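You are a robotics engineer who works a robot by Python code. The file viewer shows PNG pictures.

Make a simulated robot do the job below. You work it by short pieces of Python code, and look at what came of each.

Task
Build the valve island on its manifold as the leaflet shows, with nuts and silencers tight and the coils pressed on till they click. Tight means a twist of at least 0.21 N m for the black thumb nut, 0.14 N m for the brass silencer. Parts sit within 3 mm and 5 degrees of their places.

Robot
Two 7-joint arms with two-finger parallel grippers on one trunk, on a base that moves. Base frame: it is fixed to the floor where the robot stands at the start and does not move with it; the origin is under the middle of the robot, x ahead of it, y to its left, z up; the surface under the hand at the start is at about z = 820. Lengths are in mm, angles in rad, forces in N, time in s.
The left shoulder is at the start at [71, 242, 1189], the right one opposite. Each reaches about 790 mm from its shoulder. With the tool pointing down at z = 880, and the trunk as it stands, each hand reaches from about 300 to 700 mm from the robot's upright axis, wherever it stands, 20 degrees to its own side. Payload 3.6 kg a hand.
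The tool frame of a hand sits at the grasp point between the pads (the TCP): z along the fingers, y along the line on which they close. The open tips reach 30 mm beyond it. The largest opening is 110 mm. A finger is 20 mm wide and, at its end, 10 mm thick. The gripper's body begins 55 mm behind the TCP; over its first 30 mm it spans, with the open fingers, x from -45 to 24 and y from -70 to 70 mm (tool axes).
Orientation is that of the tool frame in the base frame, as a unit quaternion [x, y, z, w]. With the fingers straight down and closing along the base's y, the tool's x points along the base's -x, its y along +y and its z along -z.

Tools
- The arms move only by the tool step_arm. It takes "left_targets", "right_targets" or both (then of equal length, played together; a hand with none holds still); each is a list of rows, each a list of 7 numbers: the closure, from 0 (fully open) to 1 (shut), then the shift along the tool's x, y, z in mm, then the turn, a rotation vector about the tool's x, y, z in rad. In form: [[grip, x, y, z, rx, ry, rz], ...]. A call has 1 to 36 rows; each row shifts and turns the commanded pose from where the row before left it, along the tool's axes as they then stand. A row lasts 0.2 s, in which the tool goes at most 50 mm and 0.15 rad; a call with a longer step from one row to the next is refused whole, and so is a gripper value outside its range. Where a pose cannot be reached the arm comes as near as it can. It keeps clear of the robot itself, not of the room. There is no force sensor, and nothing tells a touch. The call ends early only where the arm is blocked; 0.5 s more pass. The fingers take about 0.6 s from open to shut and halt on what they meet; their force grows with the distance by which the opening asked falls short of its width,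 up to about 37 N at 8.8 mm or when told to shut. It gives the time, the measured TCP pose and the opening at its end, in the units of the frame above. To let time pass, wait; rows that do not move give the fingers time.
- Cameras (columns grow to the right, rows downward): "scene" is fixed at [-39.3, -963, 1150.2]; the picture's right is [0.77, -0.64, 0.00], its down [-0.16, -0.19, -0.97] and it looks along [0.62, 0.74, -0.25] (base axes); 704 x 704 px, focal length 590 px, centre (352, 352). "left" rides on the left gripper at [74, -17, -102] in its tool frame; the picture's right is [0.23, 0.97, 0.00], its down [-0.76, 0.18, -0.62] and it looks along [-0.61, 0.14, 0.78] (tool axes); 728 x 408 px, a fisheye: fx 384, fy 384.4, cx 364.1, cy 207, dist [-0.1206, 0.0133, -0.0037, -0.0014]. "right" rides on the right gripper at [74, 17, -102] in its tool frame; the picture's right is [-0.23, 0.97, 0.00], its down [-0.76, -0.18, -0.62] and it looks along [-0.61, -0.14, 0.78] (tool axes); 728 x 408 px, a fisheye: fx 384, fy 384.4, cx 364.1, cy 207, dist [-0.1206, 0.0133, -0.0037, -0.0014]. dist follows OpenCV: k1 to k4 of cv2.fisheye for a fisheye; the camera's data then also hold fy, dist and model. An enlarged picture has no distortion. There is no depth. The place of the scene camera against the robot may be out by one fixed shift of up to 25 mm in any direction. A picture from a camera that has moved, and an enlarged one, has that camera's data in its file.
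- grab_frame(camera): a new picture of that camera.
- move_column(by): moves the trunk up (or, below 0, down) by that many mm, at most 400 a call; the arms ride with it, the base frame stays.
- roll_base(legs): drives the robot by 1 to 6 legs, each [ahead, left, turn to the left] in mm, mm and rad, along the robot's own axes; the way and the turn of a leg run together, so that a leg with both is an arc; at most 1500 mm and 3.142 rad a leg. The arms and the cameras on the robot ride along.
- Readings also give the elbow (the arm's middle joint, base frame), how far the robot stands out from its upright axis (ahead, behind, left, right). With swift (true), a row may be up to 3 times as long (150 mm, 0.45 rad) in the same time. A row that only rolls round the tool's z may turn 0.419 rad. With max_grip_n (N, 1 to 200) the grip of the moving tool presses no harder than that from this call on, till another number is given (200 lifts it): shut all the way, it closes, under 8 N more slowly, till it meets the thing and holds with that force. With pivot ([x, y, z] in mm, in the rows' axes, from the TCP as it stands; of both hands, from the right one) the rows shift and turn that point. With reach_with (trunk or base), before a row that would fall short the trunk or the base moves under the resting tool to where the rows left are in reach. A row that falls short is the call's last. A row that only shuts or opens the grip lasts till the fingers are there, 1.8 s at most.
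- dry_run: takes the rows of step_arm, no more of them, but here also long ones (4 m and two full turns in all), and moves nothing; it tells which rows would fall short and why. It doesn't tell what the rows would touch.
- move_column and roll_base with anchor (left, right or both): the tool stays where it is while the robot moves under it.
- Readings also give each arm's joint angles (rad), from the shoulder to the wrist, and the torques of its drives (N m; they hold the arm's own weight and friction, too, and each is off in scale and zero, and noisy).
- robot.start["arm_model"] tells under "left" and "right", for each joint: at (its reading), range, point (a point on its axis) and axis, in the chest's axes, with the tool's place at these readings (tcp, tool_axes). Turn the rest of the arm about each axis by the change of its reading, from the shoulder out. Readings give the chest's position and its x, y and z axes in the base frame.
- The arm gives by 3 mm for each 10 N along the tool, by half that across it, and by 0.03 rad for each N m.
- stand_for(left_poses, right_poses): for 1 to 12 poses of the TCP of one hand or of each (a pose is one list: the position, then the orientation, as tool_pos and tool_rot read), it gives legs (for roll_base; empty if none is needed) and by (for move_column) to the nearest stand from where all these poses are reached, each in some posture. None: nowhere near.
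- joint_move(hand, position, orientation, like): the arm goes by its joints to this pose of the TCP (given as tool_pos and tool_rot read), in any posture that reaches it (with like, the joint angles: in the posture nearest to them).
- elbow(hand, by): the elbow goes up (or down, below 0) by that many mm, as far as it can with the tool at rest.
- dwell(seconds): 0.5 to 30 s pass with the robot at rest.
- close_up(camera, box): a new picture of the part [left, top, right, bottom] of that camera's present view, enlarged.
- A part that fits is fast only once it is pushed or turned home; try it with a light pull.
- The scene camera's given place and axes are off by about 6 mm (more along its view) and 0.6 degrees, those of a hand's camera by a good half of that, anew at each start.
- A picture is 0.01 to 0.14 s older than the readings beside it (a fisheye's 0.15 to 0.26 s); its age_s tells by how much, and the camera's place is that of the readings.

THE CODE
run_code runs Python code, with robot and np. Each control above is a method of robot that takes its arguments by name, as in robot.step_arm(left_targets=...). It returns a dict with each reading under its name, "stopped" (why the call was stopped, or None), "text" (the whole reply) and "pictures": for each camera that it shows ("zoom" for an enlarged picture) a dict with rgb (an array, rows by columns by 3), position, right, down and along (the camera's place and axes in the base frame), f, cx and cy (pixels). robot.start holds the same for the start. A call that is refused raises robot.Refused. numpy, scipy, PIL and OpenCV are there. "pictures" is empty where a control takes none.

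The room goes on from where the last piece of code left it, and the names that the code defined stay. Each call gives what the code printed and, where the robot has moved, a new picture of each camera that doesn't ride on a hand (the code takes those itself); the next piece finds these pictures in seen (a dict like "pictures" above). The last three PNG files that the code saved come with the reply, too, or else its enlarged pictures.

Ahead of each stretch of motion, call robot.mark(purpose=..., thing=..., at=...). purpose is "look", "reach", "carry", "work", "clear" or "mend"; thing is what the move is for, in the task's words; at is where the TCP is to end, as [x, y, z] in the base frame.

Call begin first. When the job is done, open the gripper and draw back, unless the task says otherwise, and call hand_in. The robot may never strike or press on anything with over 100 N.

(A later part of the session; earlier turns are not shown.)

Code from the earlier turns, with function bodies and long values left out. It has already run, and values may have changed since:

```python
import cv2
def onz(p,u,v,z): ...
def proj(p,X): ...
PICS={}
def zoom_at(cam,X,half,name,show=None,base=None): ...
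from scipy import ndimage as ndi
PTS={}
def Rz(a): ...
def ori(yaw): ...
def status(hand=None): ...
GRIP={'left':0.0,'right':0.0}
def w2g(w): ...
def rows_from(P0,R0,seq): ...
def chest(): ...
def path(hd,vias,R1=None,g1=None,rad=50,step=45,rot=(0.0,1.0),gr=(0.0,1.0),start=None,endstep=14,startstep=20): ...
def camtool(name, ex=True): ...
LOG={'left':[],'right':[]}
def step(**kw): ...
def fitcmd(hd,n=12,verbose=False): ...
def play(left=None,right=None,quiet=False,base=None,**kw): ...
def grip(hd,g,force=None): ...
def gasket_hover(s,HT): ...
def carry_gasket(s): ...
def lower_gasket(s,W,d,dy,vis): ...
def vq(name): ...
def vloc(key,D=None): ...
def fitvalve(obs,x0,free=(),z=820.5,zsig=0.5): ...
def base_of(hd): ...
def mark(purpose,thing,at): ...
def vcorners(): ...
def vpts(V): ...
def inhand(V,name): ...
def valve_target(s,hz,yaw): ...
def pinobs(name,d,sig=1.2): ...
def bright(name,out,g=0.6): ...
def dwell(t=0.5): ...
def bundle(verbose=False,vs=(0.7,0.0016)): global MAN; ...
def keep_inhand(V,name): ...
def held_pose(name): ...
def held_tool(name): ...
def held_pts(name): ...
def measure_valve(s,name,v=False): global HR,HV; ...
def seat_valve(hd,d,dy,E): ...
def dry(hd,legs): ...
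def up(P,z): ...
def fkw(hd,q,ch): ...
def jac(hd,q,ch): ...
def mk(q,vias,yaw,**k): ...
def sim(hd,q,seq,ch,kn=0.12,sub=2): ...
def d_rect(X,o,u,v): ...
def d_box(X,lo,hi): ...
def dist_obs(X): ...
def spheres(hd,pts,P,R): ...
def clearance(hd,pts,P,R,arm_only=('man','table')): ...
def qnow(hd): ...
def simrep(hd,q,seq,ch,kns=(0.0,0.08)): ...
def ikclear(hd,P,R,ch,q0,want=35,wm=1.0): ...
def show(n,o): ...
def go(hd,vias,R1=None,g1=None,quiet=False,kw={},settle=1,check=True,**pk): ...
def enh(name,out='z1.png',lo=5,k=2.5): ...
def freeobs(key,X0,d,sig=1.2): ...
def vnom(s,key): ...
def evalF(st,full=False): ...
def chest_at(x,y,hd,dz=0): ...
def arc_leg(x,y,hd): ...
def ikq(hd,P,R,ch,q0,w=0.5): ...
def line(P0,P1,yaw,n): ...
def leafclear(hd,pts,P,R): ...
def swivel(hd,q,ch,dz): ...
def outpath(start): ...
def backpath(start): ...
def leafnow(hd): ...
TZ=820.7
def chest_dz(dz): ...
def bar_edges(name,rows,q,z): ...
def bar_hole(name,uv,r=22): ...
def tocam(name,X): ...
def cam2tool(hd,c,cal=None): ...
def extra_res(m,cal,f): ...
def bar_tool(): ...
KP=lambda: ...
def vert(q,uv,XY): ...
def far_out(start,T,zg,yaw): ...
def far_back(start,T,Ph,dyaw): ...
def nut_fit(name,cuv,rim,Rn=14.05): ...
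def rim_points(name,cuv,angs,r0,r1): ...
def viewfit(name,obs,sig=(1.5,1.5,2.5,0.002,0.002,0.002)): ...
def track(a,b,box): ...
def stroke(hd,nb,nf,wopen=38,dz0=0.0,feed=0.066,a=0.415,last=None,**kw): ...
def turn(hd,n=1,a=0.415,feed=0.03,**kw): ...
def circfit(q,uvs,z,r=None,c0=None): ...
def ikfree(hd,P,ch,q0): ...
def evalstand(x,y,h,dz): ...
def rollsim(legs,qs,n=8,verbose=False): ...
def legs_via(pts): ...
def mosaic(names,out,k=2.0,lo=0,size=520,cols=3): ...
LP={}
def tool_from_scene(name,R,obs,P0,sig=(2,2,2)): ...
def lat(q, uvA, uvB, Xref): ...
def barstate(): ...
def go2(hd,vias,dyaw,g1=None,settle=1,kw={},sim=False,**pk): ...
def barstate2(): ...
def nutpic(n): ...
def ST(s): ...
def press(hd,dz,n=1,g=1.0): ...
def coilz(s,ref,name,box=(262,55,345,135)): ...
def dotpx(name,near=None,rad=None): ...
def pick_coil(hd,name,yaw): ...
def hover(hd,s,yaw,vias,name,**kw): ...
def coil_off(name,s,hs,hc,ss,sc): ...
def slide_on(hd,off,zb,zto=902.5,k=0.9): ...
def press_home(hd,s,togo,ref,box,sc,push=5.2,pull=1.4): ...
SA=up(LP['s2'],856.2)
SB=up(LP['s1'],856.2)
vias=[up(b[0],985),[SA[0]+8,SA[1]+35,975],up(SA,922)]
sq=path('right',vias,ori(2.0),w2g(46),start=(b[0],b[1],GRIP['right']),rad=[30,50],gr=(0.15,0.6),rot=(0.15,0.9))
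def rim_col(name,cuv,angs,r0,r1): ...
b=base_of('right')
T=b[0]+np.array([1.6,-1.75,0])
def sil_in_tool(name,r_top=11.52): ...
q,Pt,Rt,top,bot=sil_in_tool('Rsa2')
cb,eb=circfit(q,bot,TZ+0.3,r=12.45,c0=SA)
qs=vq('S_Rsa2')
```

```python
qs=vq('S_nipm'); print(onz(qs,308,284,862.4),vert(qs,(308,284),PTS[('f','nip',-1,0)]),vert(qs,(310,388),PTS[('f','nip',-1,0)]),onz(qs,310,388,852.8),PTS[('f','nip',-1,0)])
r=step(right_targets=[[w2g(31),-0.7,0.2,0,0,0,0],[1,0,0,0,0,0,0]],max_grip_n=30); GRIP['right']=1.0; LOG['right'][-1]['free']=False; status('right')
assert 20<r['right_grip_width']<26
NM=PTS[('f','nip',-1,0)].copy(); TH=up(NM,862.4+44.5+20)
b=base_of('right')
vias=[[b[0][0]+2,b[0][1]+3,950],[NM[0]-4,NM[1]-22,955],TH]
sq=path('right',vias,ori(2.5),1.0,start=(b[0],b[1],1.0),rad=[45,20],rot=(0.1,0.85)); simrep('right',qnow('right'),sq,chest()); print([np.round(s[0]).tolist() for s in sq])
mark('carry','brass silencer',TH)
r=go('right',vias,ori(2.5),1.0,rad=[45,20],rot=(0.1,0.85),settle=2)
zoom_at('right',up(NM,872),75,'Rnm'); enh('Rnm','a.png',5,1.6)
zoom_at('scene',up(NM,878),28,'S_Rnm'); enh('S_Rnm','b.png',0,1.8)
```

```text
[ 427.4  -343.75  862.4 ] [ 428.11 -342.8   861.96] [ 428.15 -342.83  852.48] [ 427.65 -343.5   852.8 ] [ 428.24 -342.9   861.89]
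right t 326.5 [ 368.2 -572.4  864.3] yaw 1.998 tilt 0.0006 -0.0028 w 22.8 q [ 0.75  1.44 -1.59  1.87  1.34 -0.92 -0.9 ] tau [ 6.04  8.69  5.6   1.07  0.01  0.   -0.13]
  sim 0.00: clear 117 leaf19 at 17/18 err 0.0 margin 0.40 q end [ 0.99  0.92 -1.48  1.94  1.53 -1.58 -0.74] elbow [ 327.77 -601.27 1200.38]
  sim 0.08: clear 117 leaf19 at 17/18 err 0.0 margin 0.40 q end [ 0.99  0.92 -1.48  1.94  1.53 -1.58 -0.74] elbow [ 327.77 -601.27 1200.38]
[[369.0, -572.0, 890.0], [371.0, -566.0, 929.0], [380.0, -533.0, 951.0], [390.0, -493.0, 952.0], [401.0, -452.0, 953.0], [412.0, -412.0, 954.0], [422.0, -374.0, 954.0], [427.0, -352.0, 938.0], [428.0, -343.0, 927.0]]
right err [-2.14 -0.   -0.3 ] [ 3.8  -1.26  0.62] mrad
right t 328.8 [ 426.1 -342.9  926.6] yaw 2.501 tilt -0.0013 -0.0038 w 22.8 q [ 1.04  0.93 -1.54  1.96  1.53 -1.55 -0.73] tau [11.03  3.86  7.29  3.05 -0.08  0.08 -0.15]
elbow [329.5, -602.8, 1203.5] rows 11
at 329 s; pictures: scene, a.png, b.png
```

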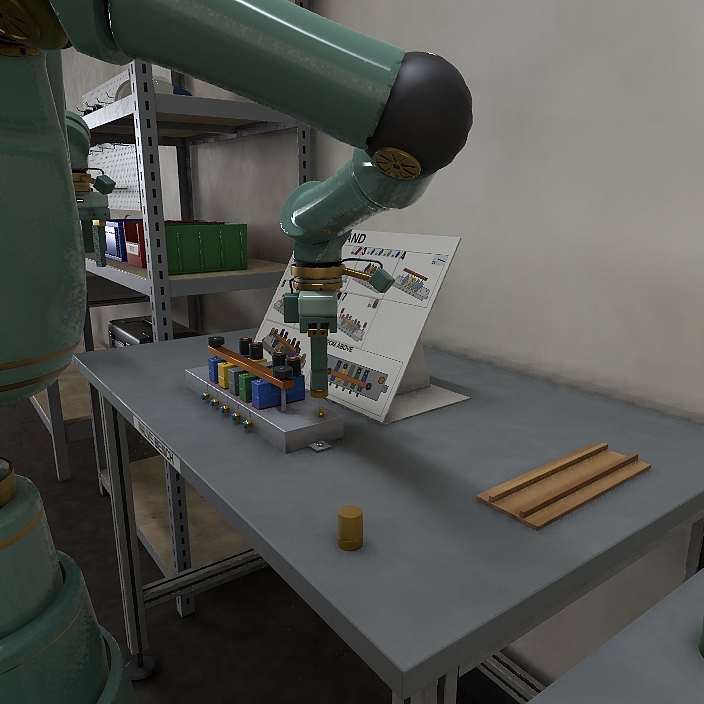

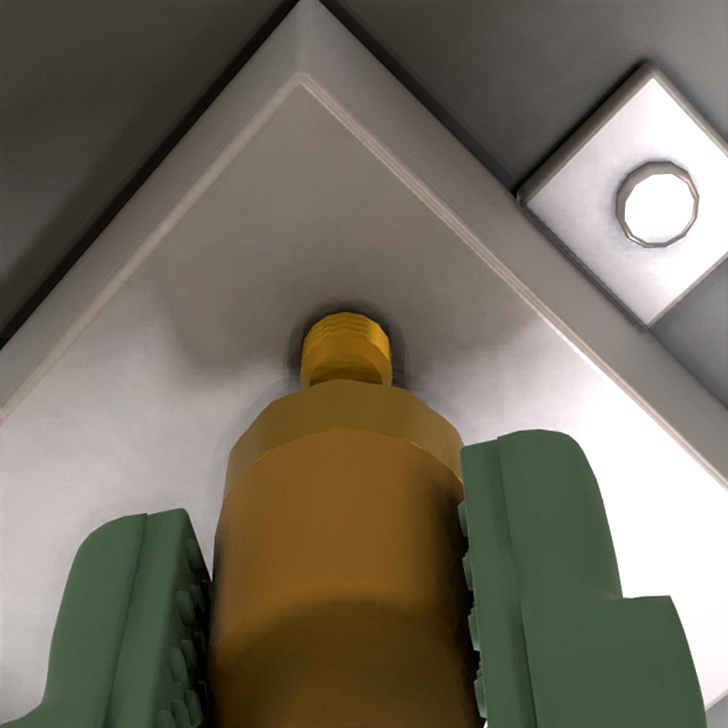

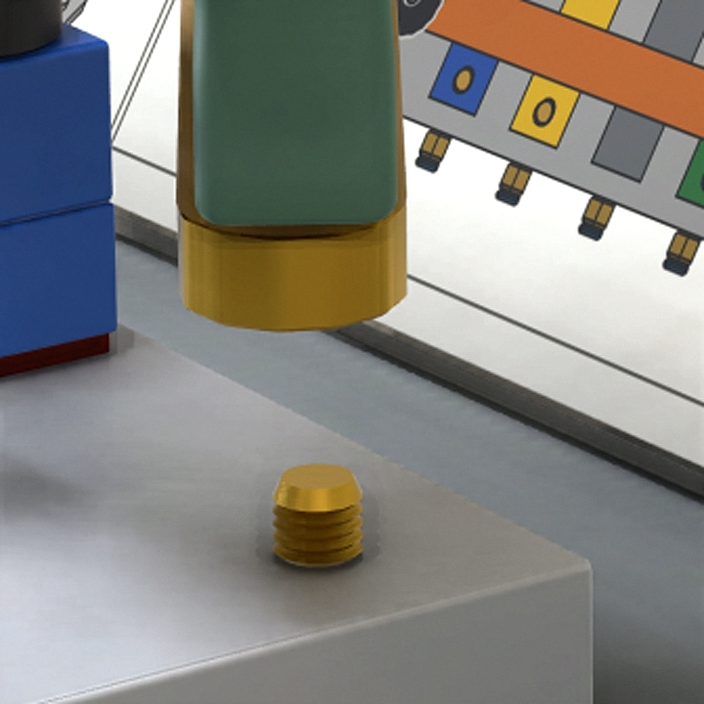

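```python
qs=vq('S_Rnm'); q=vq('Rnm'); Pt,Rt=camtool('Rnm')
zb=vert(qs,(294.5,295),NM)[2]; print('bottom z',zb,'nip top',vert(qs,(317.5,476),NM)[2],'base',vert(qs,(318.5,552),NM)[2],Pt)
n2,d2=lat(qs,(318,530),(294.5,295),NM)
bot=[(227.5,470),(231,450),(270,403),(297,391),(332,379.5),(368,383),(408,391),(435,410),(457,428)]
cb,eb=circfit(q,bot,Pt[2]-44.3,r=12.45,c0=NM); print(cb,eb,Rt.inv().apply(np.r_[cb[:2],Pt[2]-44.3]-Pt))
uv=proj(q,np.r_[cb[:2],Pt[2]-44.3])[0]; print(uv)
n1,d1=lat(q,(346.5,360),uv,NM); off=np.linalg.solve(np.array([n1,n2]),[d1,d2]); print(n1,d1,n2,d2,off)
print(onz(q,346.5,352,Pt[2]-44.3-(zb-852.8)))
```

```text
bottom z 882.6385902550307 nip top 861.799490272133 base 852.9860130831703 [ 425.92 -341.94  925.88]
[ 425.93 -341.16   12.  ] 0.2419663732289461 [-0.5  -0.46 44.3 ]
[350.91 498.4 ]
[0.79 0.62] -0.7373635996778153 [ 0.8 -0.6] -2.195495973786731 [-1.86  1.18]
[ 427.78 -342.25  851.74]
at 329 s; pictures: none, as the robot has not moved
```

```python
b=base_of('right'); d=np.r_[-off,0]; D=23.8
sq=[(b[0]+d+[0,0,-z],b[1],1.0) for z in (11,18,21.5,D)]
mark('carry','brass silencer',sq[-1][0])
r=play(right=sq,base={'right':b}); LOG['right'][-1]['free']=False
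zoom_at('scene',up(NM,878),28,'S_Rnm2'); enh('S_Rnm2','b.png',0,1.8)
sc=abs(proj(qs,up(NM,875))[0][1]-proj(qs,up(NM,865))[0][1])/10
d_,c=track('S_Rnm','S_Rnm2',(185,150,400,325)); print(sc,d_,c,d_[1]/sc)
```

```text
right err [-0.12  0.17  1.41] [ 3.41 -1.13  0.41] mrad
right t 329.9 [ 429.7 -343.9  904.5] yaw 2.501 tilt -0.0013 -0.0038 w 22.8 q [ 1.    0.91 -1.54  1.89  1.49 -1.5  -0.77] tau [10.28  2.97  6.82  2.1  -0.17  0.1  -0.2 ]
8.6915038587239 [ 37.98 191.94] 0.7515226 22.083368829649565
at 330 s; pictures: scene, b.png
```

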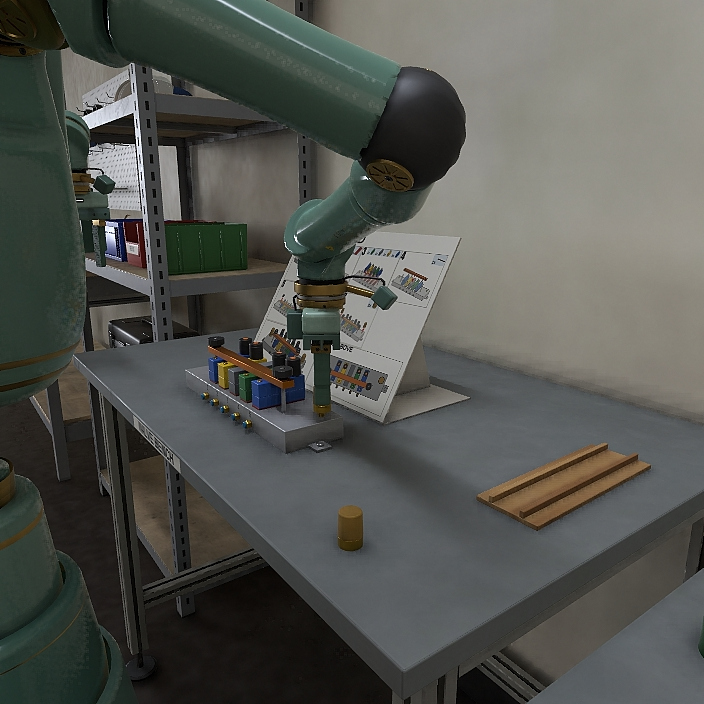

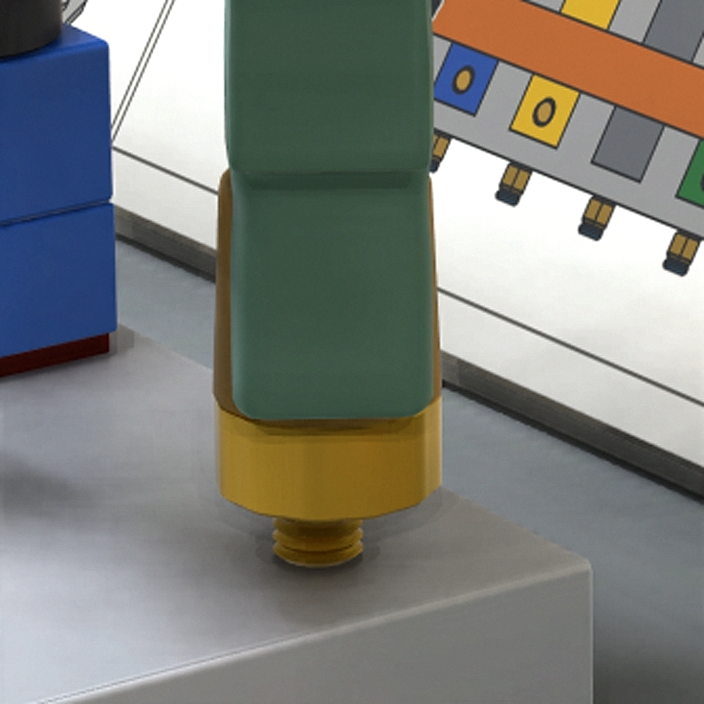

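```python
zoom_at('right',up(NM,858),90,'Rnm2'); enh('Rnm2','a.png',5,1.6)
q=vq('Rnm'); zt=camtool('Rnm')[0][2]-44.3-(zb-852.8)
CORN=onz(q,303,78,zt); NIPc=onz(q,346.5,352,zt); print(CORN,NIPc,CORN-NIPc)
print(proj(vq('Rnm2'),CORN),camtool('Rnm2')[0])
```

```text
[ 449.59 -361.92  851.74] [ 427.78 -342.25  851.74] [ 21.8  -19.67   0.  ]
[[305.66 170.67]] [ 430.25 -342.88  904.91]
at 330 s; pictures: a.png
```

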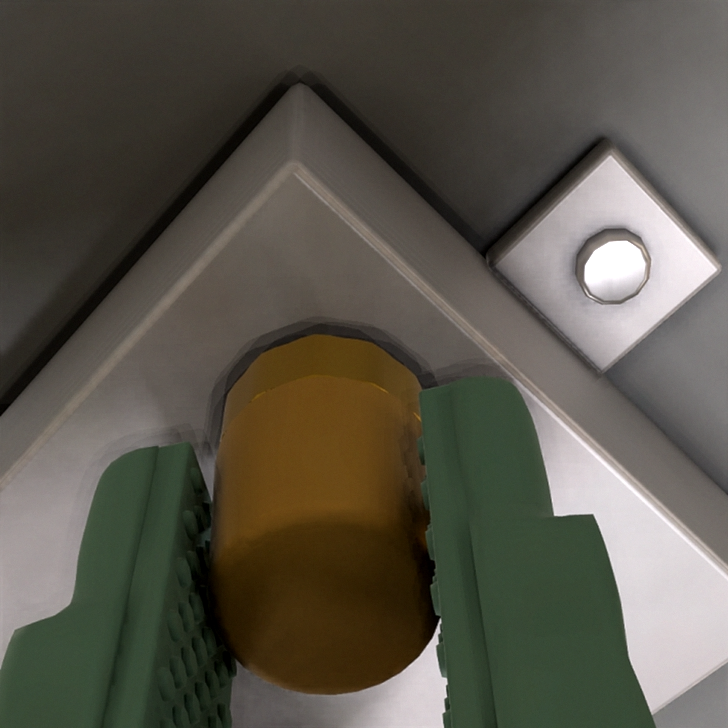

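```python
q2=vq('Rnm2'); Pt2,Rt2=camtool('Rnm2')
zt2=Pt2[2]-44.3-(860.9-852.8)
C2_=onz(q2,295,166,zt2); nip2=C2_-(CORN-NIPc); sil2=Pt2+Rt2.apply([-0.5,-0.46,44.3]); print(C2_,nip2,sil2,'off',sil2-nip2)
B1=onz(q,657,204,zt-25); B2=onz(q2,613,265,zt2-25); print('via bolt',sil2-(B2-(B1-NIPc)))
print(lat(vq('S_Rnm2'),(318,530),(329.5,483),NM))
```

```text
[ 450.95 -361.78  852.51] [ 429.15 -342.11  852.51] [ 430.12 -342.06  860.61] off [0.97 0.05 8.1 ]
via bolt [ 1.22 -0.11  8.1 ]
(array([ 0.8, -0.6]), 1.3214950105235042)
at 330 s; pictures: none, as the robot has not moved
```

```python
b=base_of('right'); T=b[0]+np.array([-1.2,0.35,-1.0]); mark('carry','brass silencer',T)
r=play(right=[(T,b[1],1.0)]*2,base={'right':b}); LOG['right'][-1]['free']=False
zoom_at('scene',up(NM,878),28,'S_Rnm3'); enh('S_Rnm3','b.png',0,1.8)
d_,c=track('S_Rnm2','S_Rnm3',(205,160,450,500)); print(d_,c,d_/sc)
```

```text
right err [-0.62 -1.08  1.01] [ 3.41 -1.13  0.41] mrad
right t 330.5 [ 428.  -344.8  903.1] yaw 2.501 tilt -0.0013 -0.0038 w 22.8 q [ 1.    0.91 -1.54  1.89  1.48 -1.5  -0.77] tau [11.03  3.93  7.21  3.4  -0.01  0.07 -0.15]
[-10.74  11.83] 0.90679204 [-1.24  1.36]
at 331 s; pictures: scene, b.png
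```

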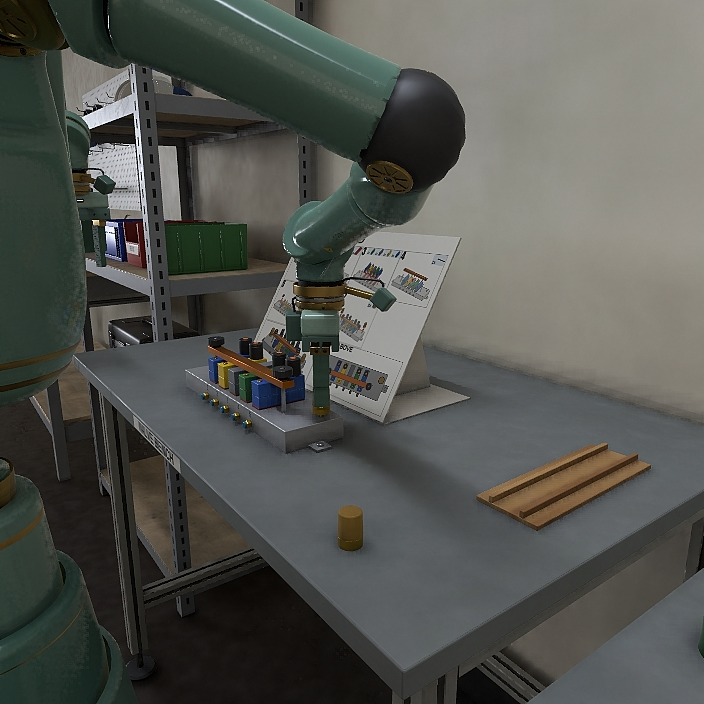

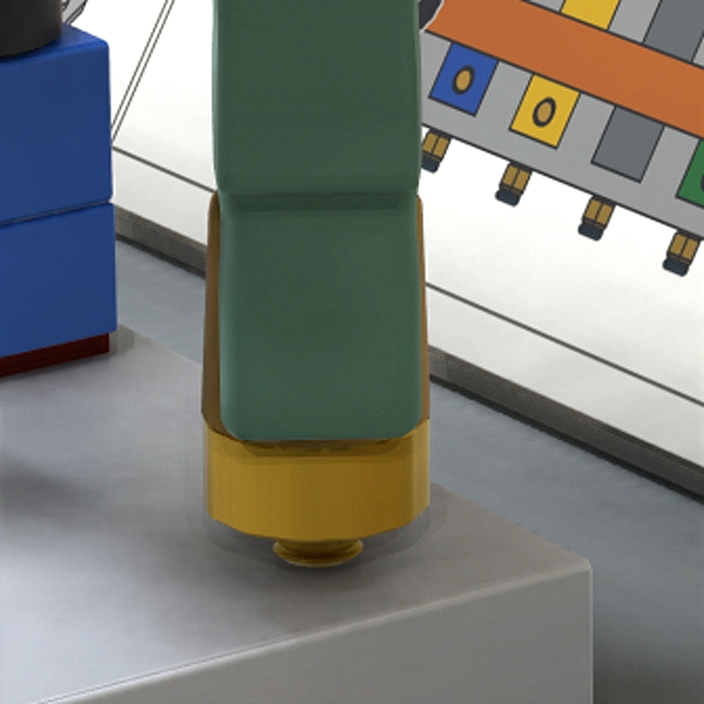

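```python
mark('work','brass silencer',up(NM,900))
def silz(name,ref='S_Rnm3'):
    zoom_at('scene',up(NM,878),28,name); enh(name,'b.png',0,1.8)
    im=np.asarray(PICS[name]['rgb']).astype(np.float32); m=(im[...,0]-im[...,2])/(im.sum(2)+20)
    out=[]
    for x0 in (245,385):
        pr=cv2.GaussianBlur(m,(0,0),1.0)[470:640,x0-6:x0+6].mean(1); out.append(470+np.argmin(np.gradient(pr))+0.5)
    return out
print(silz('S_Rnm3'))
r=step(right_targets=[[1,0,0,0.7,0,0,-0.4]]*4+[[1,0,0,0.0,0,0,-0.3]]); LOG['right'][-1]['free']=False; status('right')
print(silz('S_Rnm4'))
```

```text
[np.float64(533.5), np.float64(532.5)]
right t 332.0 [ 428.1 -342.1  901.6] yaw -1.887 tilt -0.0023 0.0032 w 22.8 q [ 1.03  0.91 -1.58  1.89  1.48 -1.47 -2.66] tau [10.54  2.46  5.43  2.51  0.08 -0.13 -0.48]
[np.float64(542.5), np.float64(542.5)]
at 332 s; pictures: scene, b.png
```

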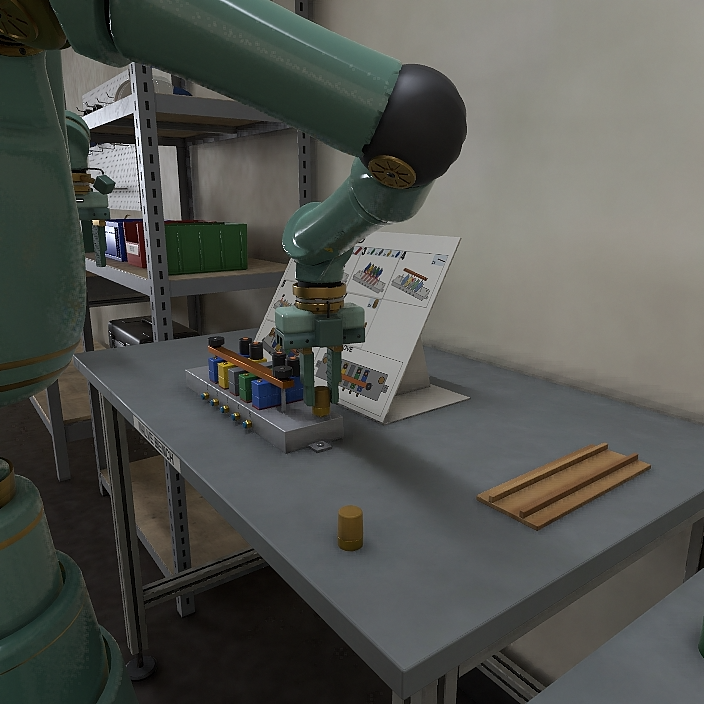

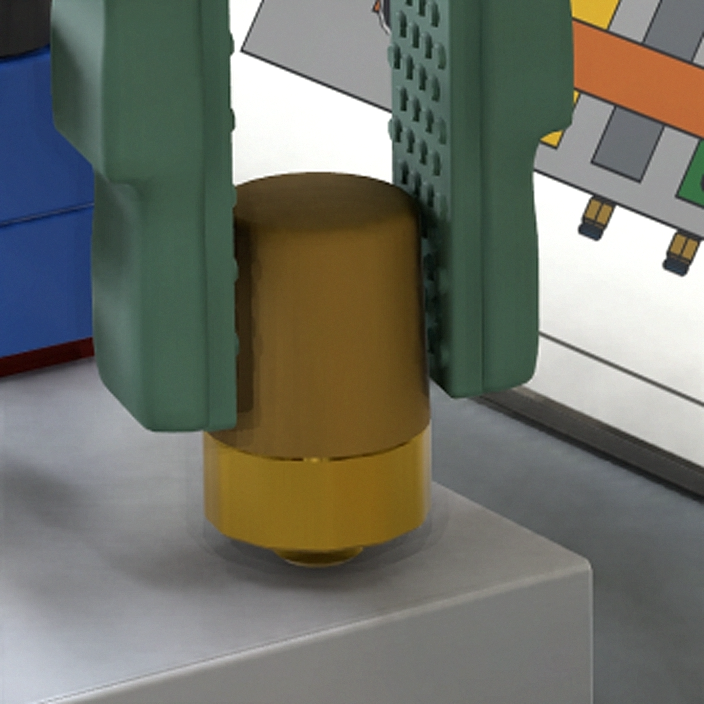

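```python
rows=[[1,0,0,0.08,0,0,0.415]]*13
print(robot.dry_run(right_targets=rows)['text'])
r=step(right_targets=rows); LOG['right'][-1]['free']=False; status('right'); print(r['right_elbow'])
print(silz('S_Rnm5'))
```

```text
every row is in reach
right t 335.0 [ 428.4 -343.4  899.6] yaw -0.990 tilt -0.0027 -0.0008 w 22.8 q [ 0.89  0.89 -1.42  1.87  1.46 -1.56  2.71] tau [ 9.2   2.91  5.77  2.7  -0.06  0.58 -0.15]
[321.9, -596.8, 1179.7]
[np.float64(553.5), np.float64(552.5)]
at 335 s; pictures: scene, b.png
```

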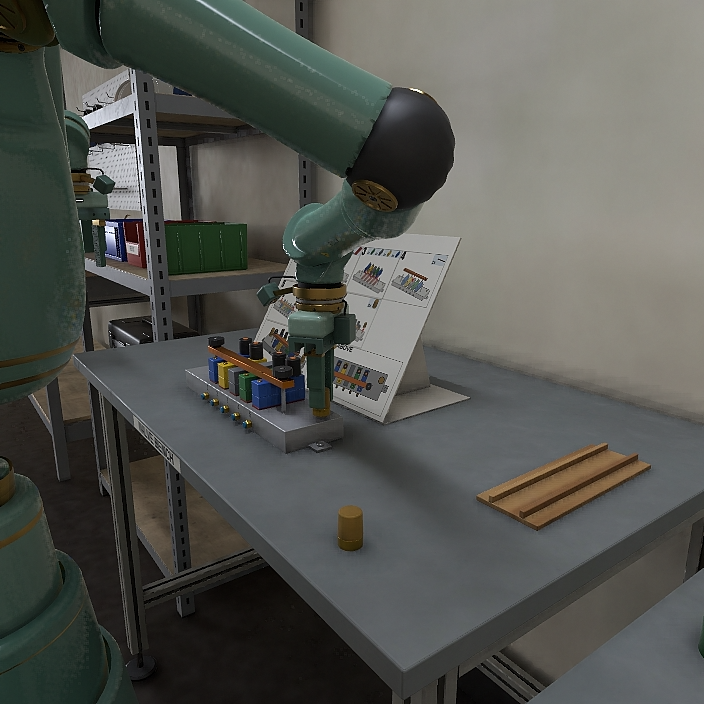

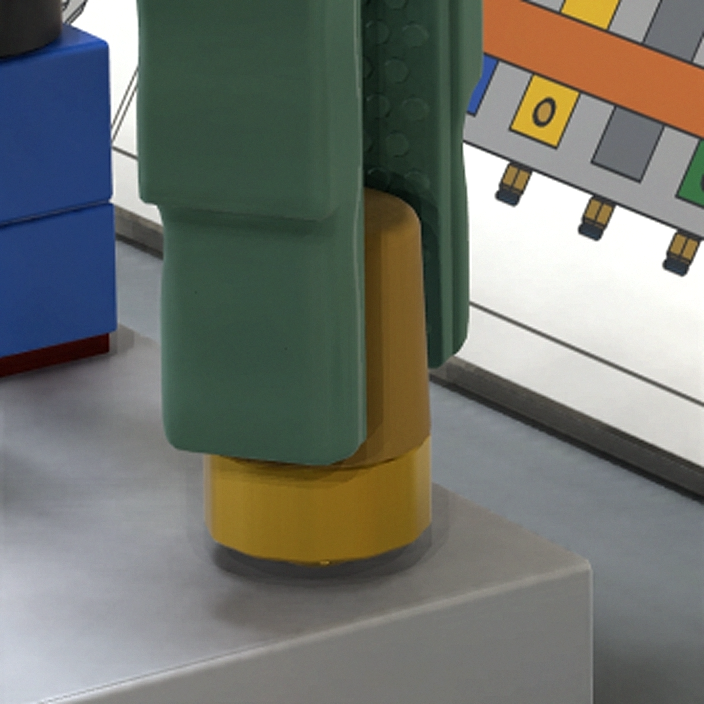

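```python
mark('work','brass silencer',up(NM,897))
r=stroke('right',13,13,wopen=32,dz0=-1.2,feed=0.09); print(silz('S_Rnm6'))
if abs(r['right_joint torques'][6]+0.12)<0.12:
    r=stroke('right',13,13,wopen=32,feed=0.09); print(silz('S_Rnm7'))
```

```text
None
right t 342.2 [ 429.1 -344.   898.6] yaw -1.002 tilt -0.0035 0.0019 w 23.3 q [ 0.87  0.89 -1.39  1.87  1.45 -1.57  2.71] tau [10.33  4.16  6.61  4.42  0.38  0.01 -0.08]
[np.float64(565.5), np.float64(564.5)]
None
right t 348.9 [ 429.6 -343.9  897.7] yaw -0.999 tilt -0.0027 -0.0008 w 23.3 q [ 0.87  0.89 -1.4   1.87  1.45 -1.57  2.71] tau [10.32  2.56  6.07  3.84  0.49  0.18 -0.12]
[np.float64(576.5), np.float64(575.5)]
at 349 s; pictures: scene, b.png
```

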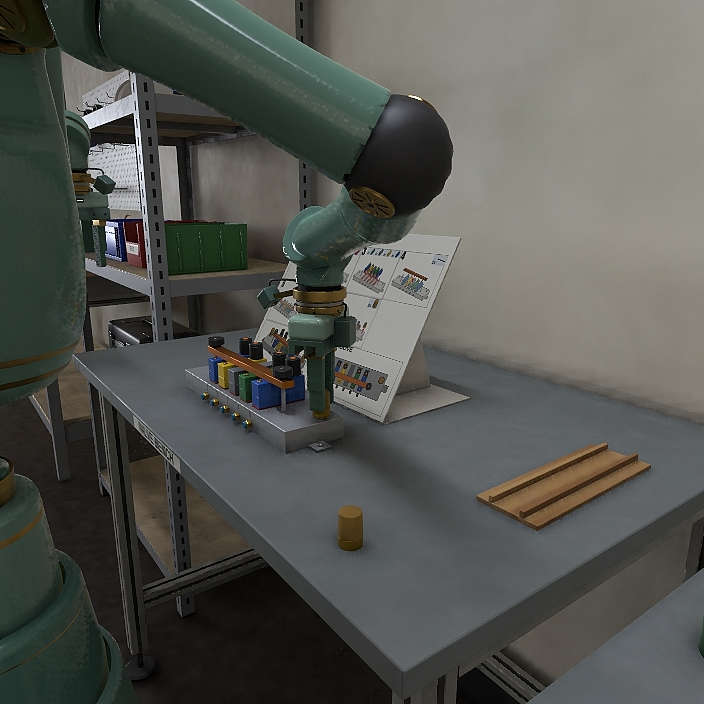

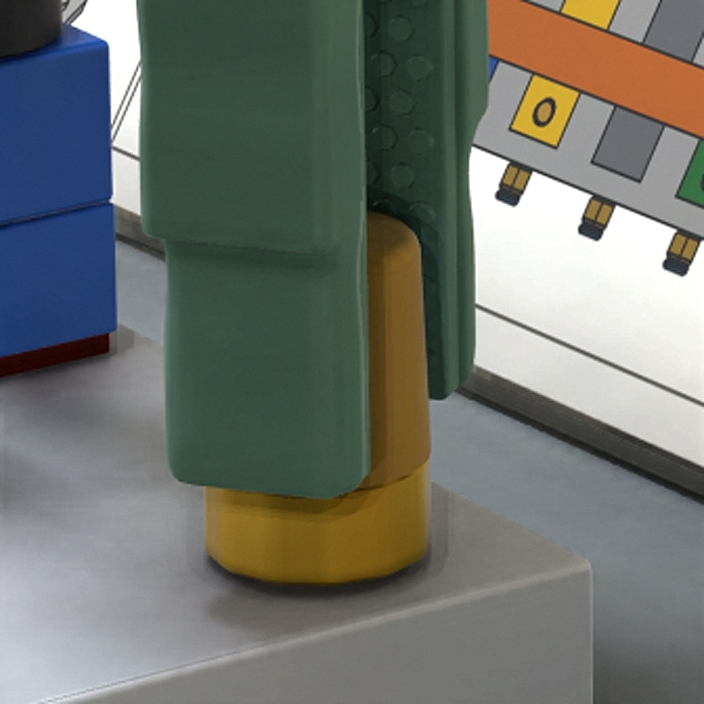

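```python
mark('work','brass silencer',up(NM,896.5))
r=stroke('right',12,6,wopen=32,feed=0.09); print(silz('S_Rnm8'))
t7=r['right_joint torques'][6]
for i in range(6):
    if t7+0.12>0.26: break
    t7=turn('right',1,feed=0.03); print(silz('S_Rnm9'))
status('right')
```

```text
None
right t 354.2 [ 427.9 -342.5  896.5] yaw 1.501 tilt -0.0027 0.0029 w 23.3 q [ 0.93  0.89 -1.48  1.86  1.46 -1.51  0.21] tau [10.97  5.59  6.88  1.71 -0.24 -0.33  0.02]
[np.float64(580.5), np.float64(580.5)]
t 354.7 yaw 1.094 q7 0.62 tau7 0.2 w 23.3 None
[np.float64(580.5), np.float64(580.5)]
right t 354.7 [ 428.1 -342.3  895.2] yaw 1.094 tilt -0.0024 -0.0038 w 23.3 q [ 0.92  0.89 -1.47  1.87  1.45 -1.52  0.62] tau [10.87  4.51  7.02  2.94  0.    0.09  0.2 ]
at 355 s; pictures: scene, b.png
```

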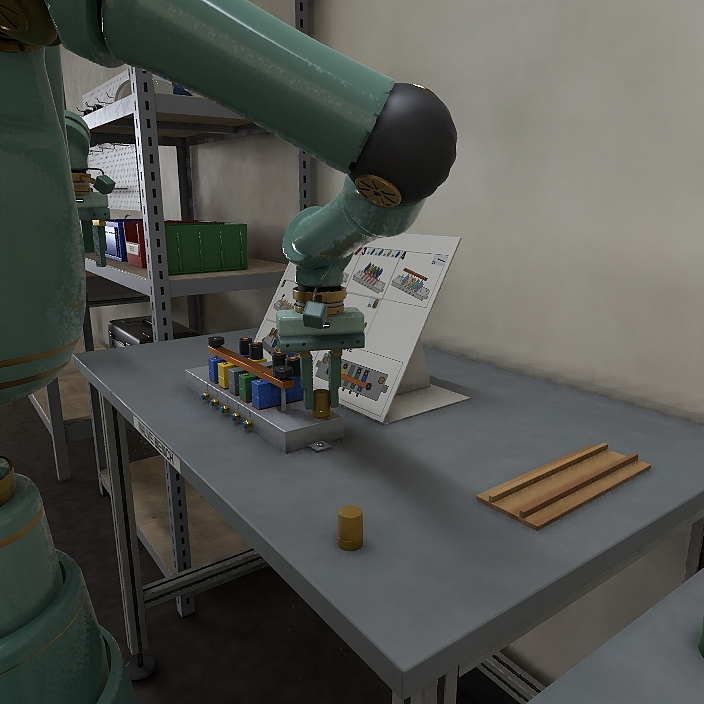

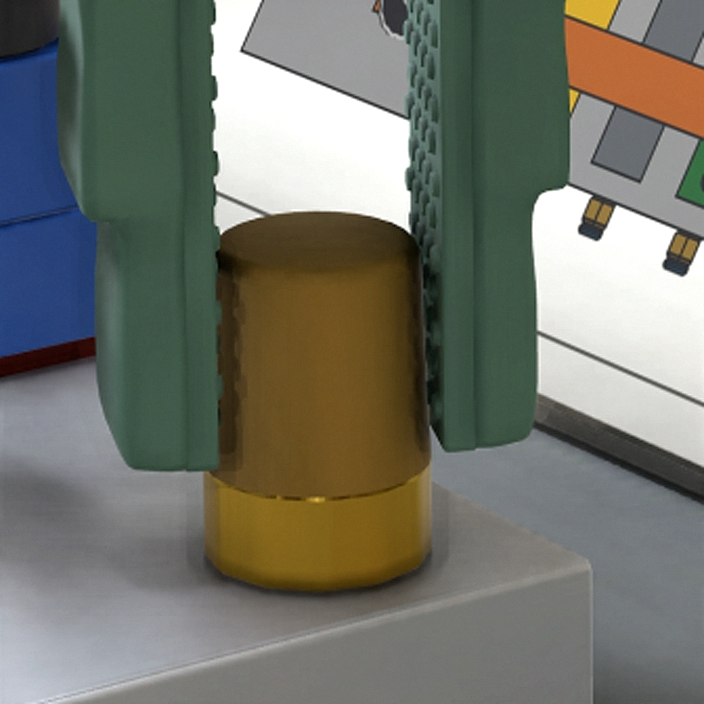

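```python
mark('clear','brass silencer',up(NM,945))
grip('right',w2g(32)); LOG['right'][-1]['free']=True
b=base_of('right'); print(b[0]); 
vias=[up(b[0],950),[SB[0]+22,SB[1]+25,955],up(SB,920)]
sq=path('right',vias,ori(2.6),w2g(46),start=(b[0],b[1],GRIP['right']),rad=[22,40],gr=(0.25,0.7),rot=(0.1,0.92)); o=simrep('right',qnow('right'),sq,chest())
NP=np.array([448.4,-33.2,862.0])
s2=path('right',[up(SB,866)],None,None,start=sq[-1]); s3=path('right',[[SB[0]+8,SB[1]+5,940],[400,-370,1005],[NP[0]-5,NP[1]-8,1005],up(NP,927)],1.7,1.0,start=s2[-1],rad=[40,80,35],rot=(0.05,0.85)); s4=path('right',[up(NP,895)],None,None,start=s3[-1])
o=simrep('right',qnow('right'),sq+s2+s3+s4,chest())
seq=[(s4[-1][0],Rz(-0.415/3*k)*s4[-1][1],1.0) for k in range(1,40)]; simrep('right',o[-1][0],seq,chest())
rows=rows_from(*b,[sq[-1],s2[-1]]+s3+s4)+[[1,0,0,0,0,0,1.8]]*3
print(len(sq),len(s3),robot.dry_run(right_targets=rows)['text'])
```

```text
right t 355.3 [ 428.6 -342.2  894.7] yaw 1.082 tilt -0.0024 -0.0038 w 32.1 q [ 0.92  0.89 -1.46  1.87  1.45 -1.52  0.63] tau [10.8   3.21  6.99  3.25  0.05  0.04 -0.07]
[ 428.62 -343.54  896.35]
  sim 0.00: clear 94 leaf17 at 0/28 err 0.0 margin 0.23 q end [ 0.72  1.68 -1.63  2.21  1.17 -0.91 -1.33] elbow [ 174.61 -721.16 1326.46]
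  sim 0.08: clear 94 leaf17 at 0/28 err 0.0 margin 0.23 q end [ 0.72  1.68 -1.63  2.21  1.17 -0.91 -1.33] elbow [ 174.61 -721.16 1326.46]
  sim 0.00: clear 83 leaf16 at 73/74 err 0.0 margin 0.20 q end [ 1.04 -0.11 -1.43  0.91  1.48 -1.65 -2.53] elbow [ 343.5  -293.38 1156.57]
  sim 0.08: clear 83 leaf16 at 73/74 err 0.0 margin 0.20 q end [ 1.05 -0.11 -1.45  0.91  1.49 -1.64 -2.53] elbow [ 344.76 -293.38 1158.37]
  sim 0.00: clear 61 fin19 at 12/78 err 0.0 margin 0.16 q end [ 0.93 -0.14 -1.21  0.91  1.31 -1.77  2.84] elbow [ 326.22 -290.61 1136.17]
  sim 0.08: clear 61 fin19 at 12/78 err 0.0 margin 0.14 q end [ 1.   -0.12 -1.34  0.91  1.41 -1.7   2.86] elbow [ 336.95 -292.86 1147.98]
14 18 every row is in reach
at 355 s; pictures: scene
```

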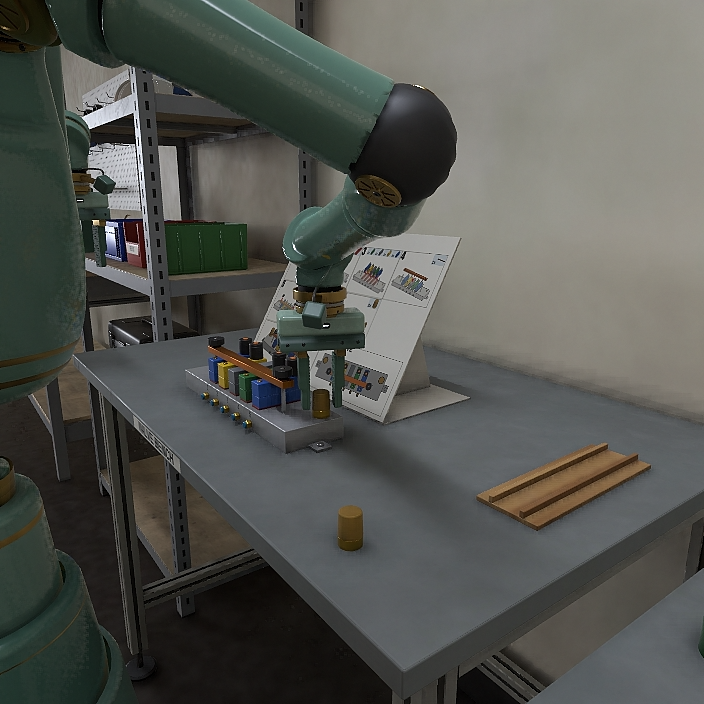

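```python
mark('reach','brass silencer',up(SB,920))
r=go('right',vias,ori(2.6),w2g(46),rad=[22,40],gr=(0.25,0.7),rot=(0.1,0.92),settle=2)
zoom_at('right',up(SB,848),62,'Rsb'); enh('Rsb','a.png',5,1.8)
zoom_at('scene',up(SB,868),62,'S_Rsb'); enh('S_Rsb','b.png',0,1.8)
q=vq('Rsb'); Pt,Rt=camtool('Rsb'); ct=proj(q,up(SB,855))[0]; cb_=proj(q,up(SB,TZ))[0]; print(ct,cb_)
top=rim_col('Rsb',ct,np.arange(10,171,10),85,165); bot=rim_col('Rsb',cb_,np.arange(215,326,8),80,155)
c,e=circfit(q,top,855,c0=SB); cb,eb=circfit(q,bot,TZ+0.3,c0=SB,r=12.45); print(c,e,cb,eb,Pt,base_of('right')[0])
qs=vq('S_Rsb')
for sx,sy in ((10,33),(-10,33),(10,-23),(-10,-23)): print(proj(qs,Pt+Rt.apply([sx,sy,30])))
print(proj(qs,SB))
```

```text
right err [ 0.21  0.23 -1.3 ] [ 3.85 -1.07 -3.19] mrad
right t 358.6 [ 292.9 -569.1  918.7] yaw 2.597 tilt -0.0011 -0.0039 w 45.8 q [ 0.68  1.69 -1.6   2.21  1.17 -0.9  -1.33] tau [ 3.29  9.23  4.68  2.5   0.08 -0.04 -0.11]
elbow [177.7, -720.4, 1327.9] rows 16
[344.2  464.17] [346.96 319.78]
[ 293.69 -568.25   11.54] 0.08163996228310033 [ 293.79 -568.32   12.  ] 0.17868507766834796 [ 292.09 -569.52  920.71] [ 292.67 -569.28  919.77]
[[424.23 323.18]]
[[296.19 332.81]]
[[366.93 163.52]]
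[[250.64 171.43]]
[[330.94 417.84]]
at 359 s; pictures: scene, a.png, b.png
```

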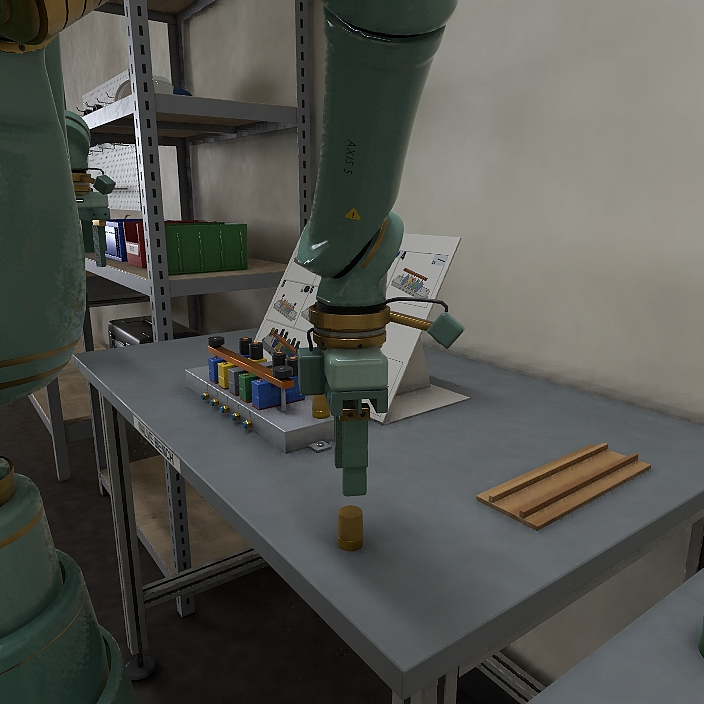

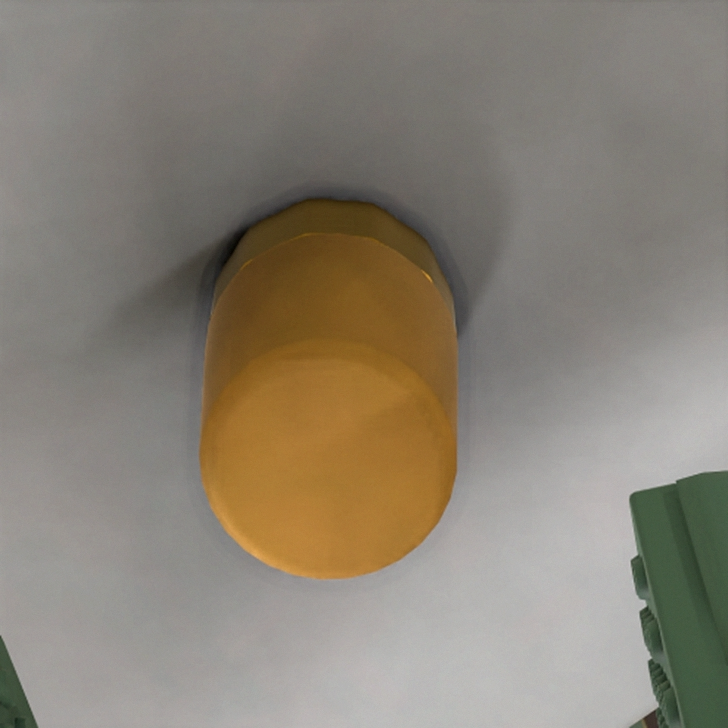

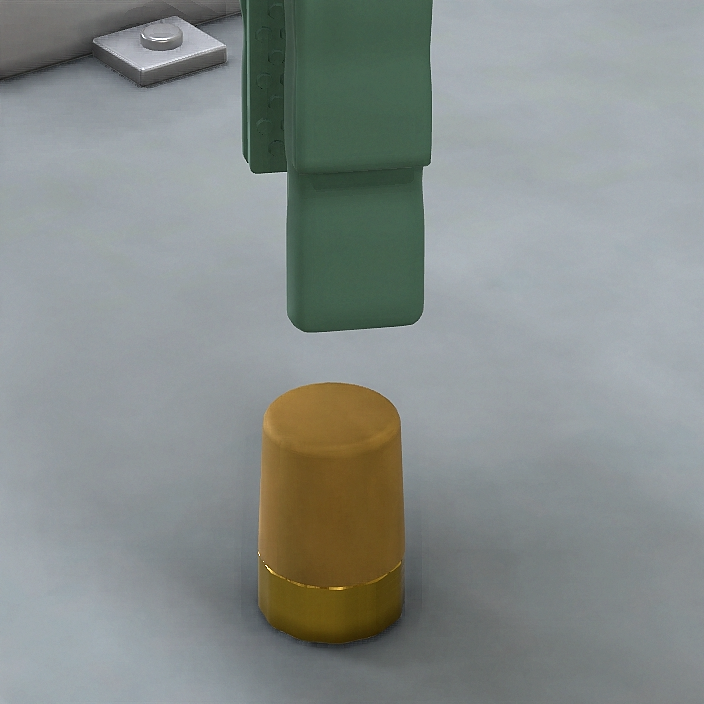

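```python
b=base_of('right'); T=b[0]+np.array([1.3,1.1,0]); T[2]=866.0
mark('reach','brass silencer',T)
r=go('right',[up(T,895),T],ori(2.6),w2g(36),rad=8,settle=2,gr=(0.3,1))
zoom_at('right',up(SB,848),75,'Rsb2'); enh('Rsb2','a.png',5,1.8)
q,Pt,Rt,top,bot=sil_in_tool('Rsb2')
c,e=circfit(q,top,855,r=11.52,c0=SB); o1=Rt.inv().apply(np.r_[c[:2],855]-Pt); print(e,o1)
cb,eb=circfit(q,bot,TZ+0.3,r=12.45,c0=SB); o2=Rt.inv().apply(np.r_[cb[:2],TZ]-Pt); print(eb,o2,Pt)
zoom_at('scene',up(SB,842),36,'S_Rsb2'); enh('S_Rsb2','b.png',0,1.8); qs=vq('S_Rsb2')
for sx,sy in ((10,28),(-10,28),(-10,-18)): print(proj(qs,Pt+Rt.apply([sx,sy,30])))
print(proj(qs,up(Pt,TZ)),proj(qs,up(SB,TZ)))
```

```text
right err [-1.37 -1.92 -0.3 ] [ 4.39  0.86 -1.26] mrad
right t 359.7 [ 292.6 -570.1  865.7] yaw 2.599 tilt -0.0030 -0.0033 w 35.5 q [ 0.62  1.54 -1.64  2.06  1.05 -0.81 -1.28] tau [ 2.98  9.53  4.34  2.29 -0.07  0.01 -0.09]
elbow [196.6, -713.3, 1285.4] rows 5
0.10774643598158029 [ 1.26 -1.2  11.51]
0.1544135919855396 [ 1.45 -1.05 45.8 ] [ 291.7  -568.66  866.51]
[[452.06 567.19]]
[[239.12 584.84]]
[[177.65 323.28]]
[[303.68 556.38]] [[315.87 555.7 ]]
at 360 s; pictures: scene, a.png, b.png
```

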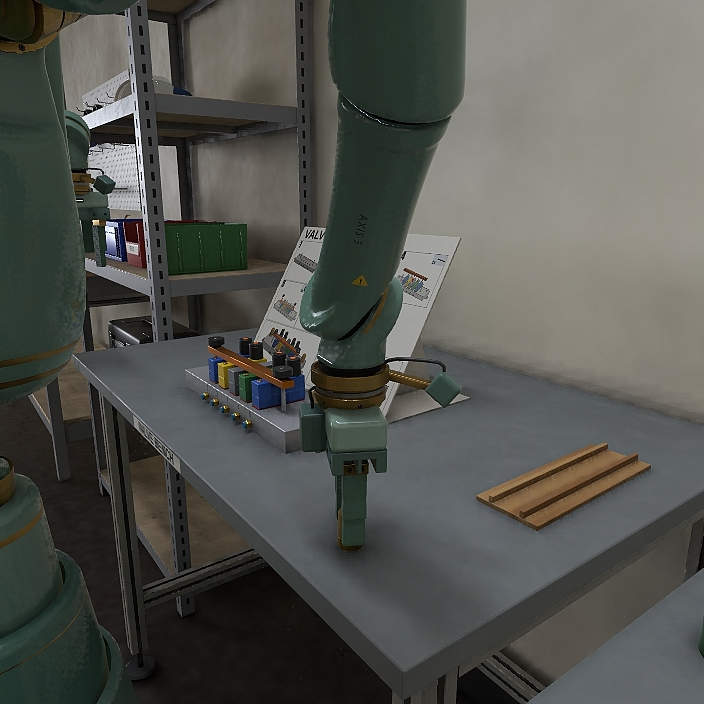

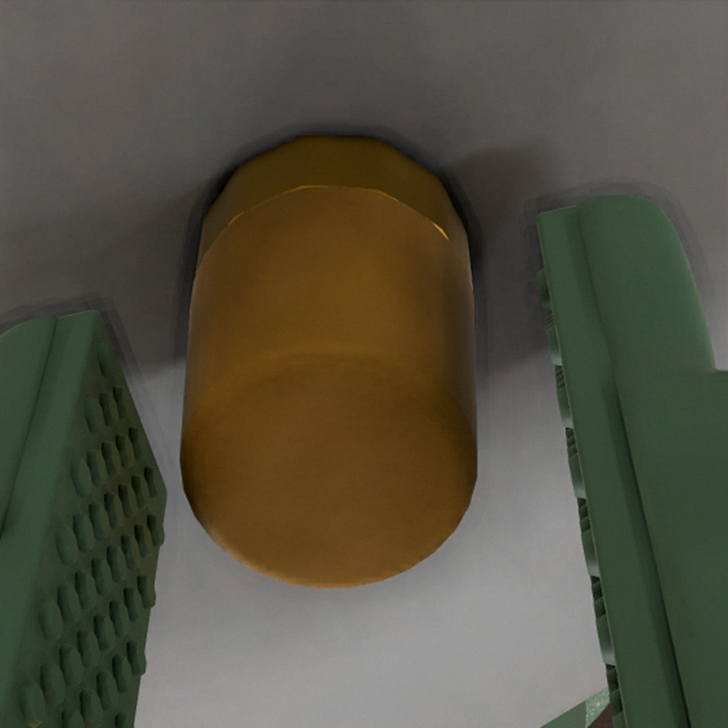

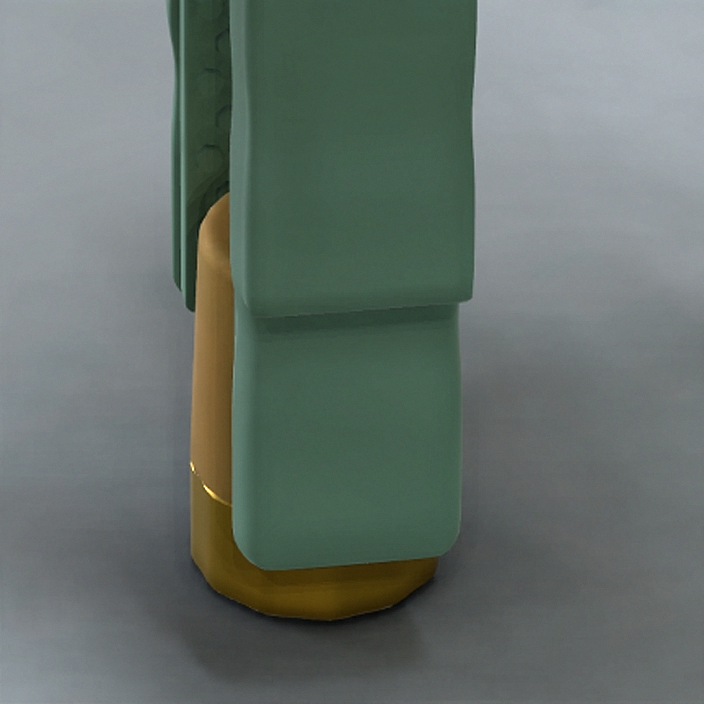

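```python
r=step(right_targets=[[w2g(31),0.8,-1.0,0.8,0,0,0],[1,0,0,0,0,0,0]],max_grip_n=30); GRIP['right']=1.0; LOG['right'][-1]['free']=False; status('right')
assert 20<r['right_grip_width']<26
b=base_of('right'); TH=up(NP,929)
vias=[[b[0][0]+6,b[0][1]+4,945],[400,-390,1008],[NP[0]-2,NP[1]-2,1010],TH]
sq=path('right',vias,1.72,1.0,start=(b[0],b[1],1.0),rad=[40,80,35],rot=(0.05,0.85)); simrep('right',qnow('right'),sq,chest()); print([np.round(s[0]).tolist() for s in sq])
mark('carry','brass silencer',TH)
r=go('right',vias,1.72,1.0,rad=[40,80,35],rot=(0.05,0.85),settle=2)
zoom_at('right',up(NP,880),120,'Rnp'); enh('Rnp','a.png',5,1.6)
zoom_at('scene',up(NP,895),28,'S_Rnp'); enh('S_Rnp','b.png',0,1.8)
```

```text
right t 360.8 [ 294.1 -568.7  865.1] yaw 2.601 tilt 0.0044 0.0009 w 22.9 q [ 0.62  1.54 -1.64  2.06  1.04 -0.82 -1.27] tau [ 2.64  9.62  3.98  2.41  0.02  0.05 -0.09]
  sim 0.00: clear 99 leaf16 at 35/36 err 0.0 margin 0.20 q end [ 1.06 -0.08 -1.37  1.03  1.52 -1.78 -2.46] elbow [ 352.11 -302.59 1163.08]
  sim 0.08: clear 99 leaf16 at 35/36 err 0.0 margin 0.20 q end [ 1.08 -0.07 -1.4   1.03  1.54 -1.76 -2.45] elbow [ 354.35 -302.81 1166.42]
[[297.0, -567.0, 890.0], [302.0, -560.0, 930.0], [319.0, -533.0, 956.0], [339.0, -498.0, 969.0], [359.0, -462.0, 982.0], [378.0, -426.0, 993.0], [393.0, -388.0, 1002.0], [404.0, -347.0, 1007.0], [411.0, -305.0, 1008.0], [417.0, -263.0, 1009.0], [422.0, -221.0, 1009.0], [428.0, -179.0, 1009.0], [433.0, -137.0, 1009.0], [439.0, -95.0, 1010.0], [444.0, -53.0, 1007.0], [447.0, -34.0, 974.0], [448.0, -34.0, 944.0], [448.0, -33.0, 929.0]]
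right err [ 0.1  0.5 -1.9] [ 5.72 -1.38  1.06] mrad
right t 365.0 [448.5 -32.7 927.1] yaw -1.962 tilt 0.0055 -0.0011 w 22.9 q [ 1.1  -0.07 -1.43  1.03  1.56 -1.73 -2.46] tau [15.44 -3.01  6.29  3.55  0.04  0.05 -0.13]
elbow [357.8, -302.3, 1170.4] rows 20
at 365 s; pictures: scene, a.png, b.png
```

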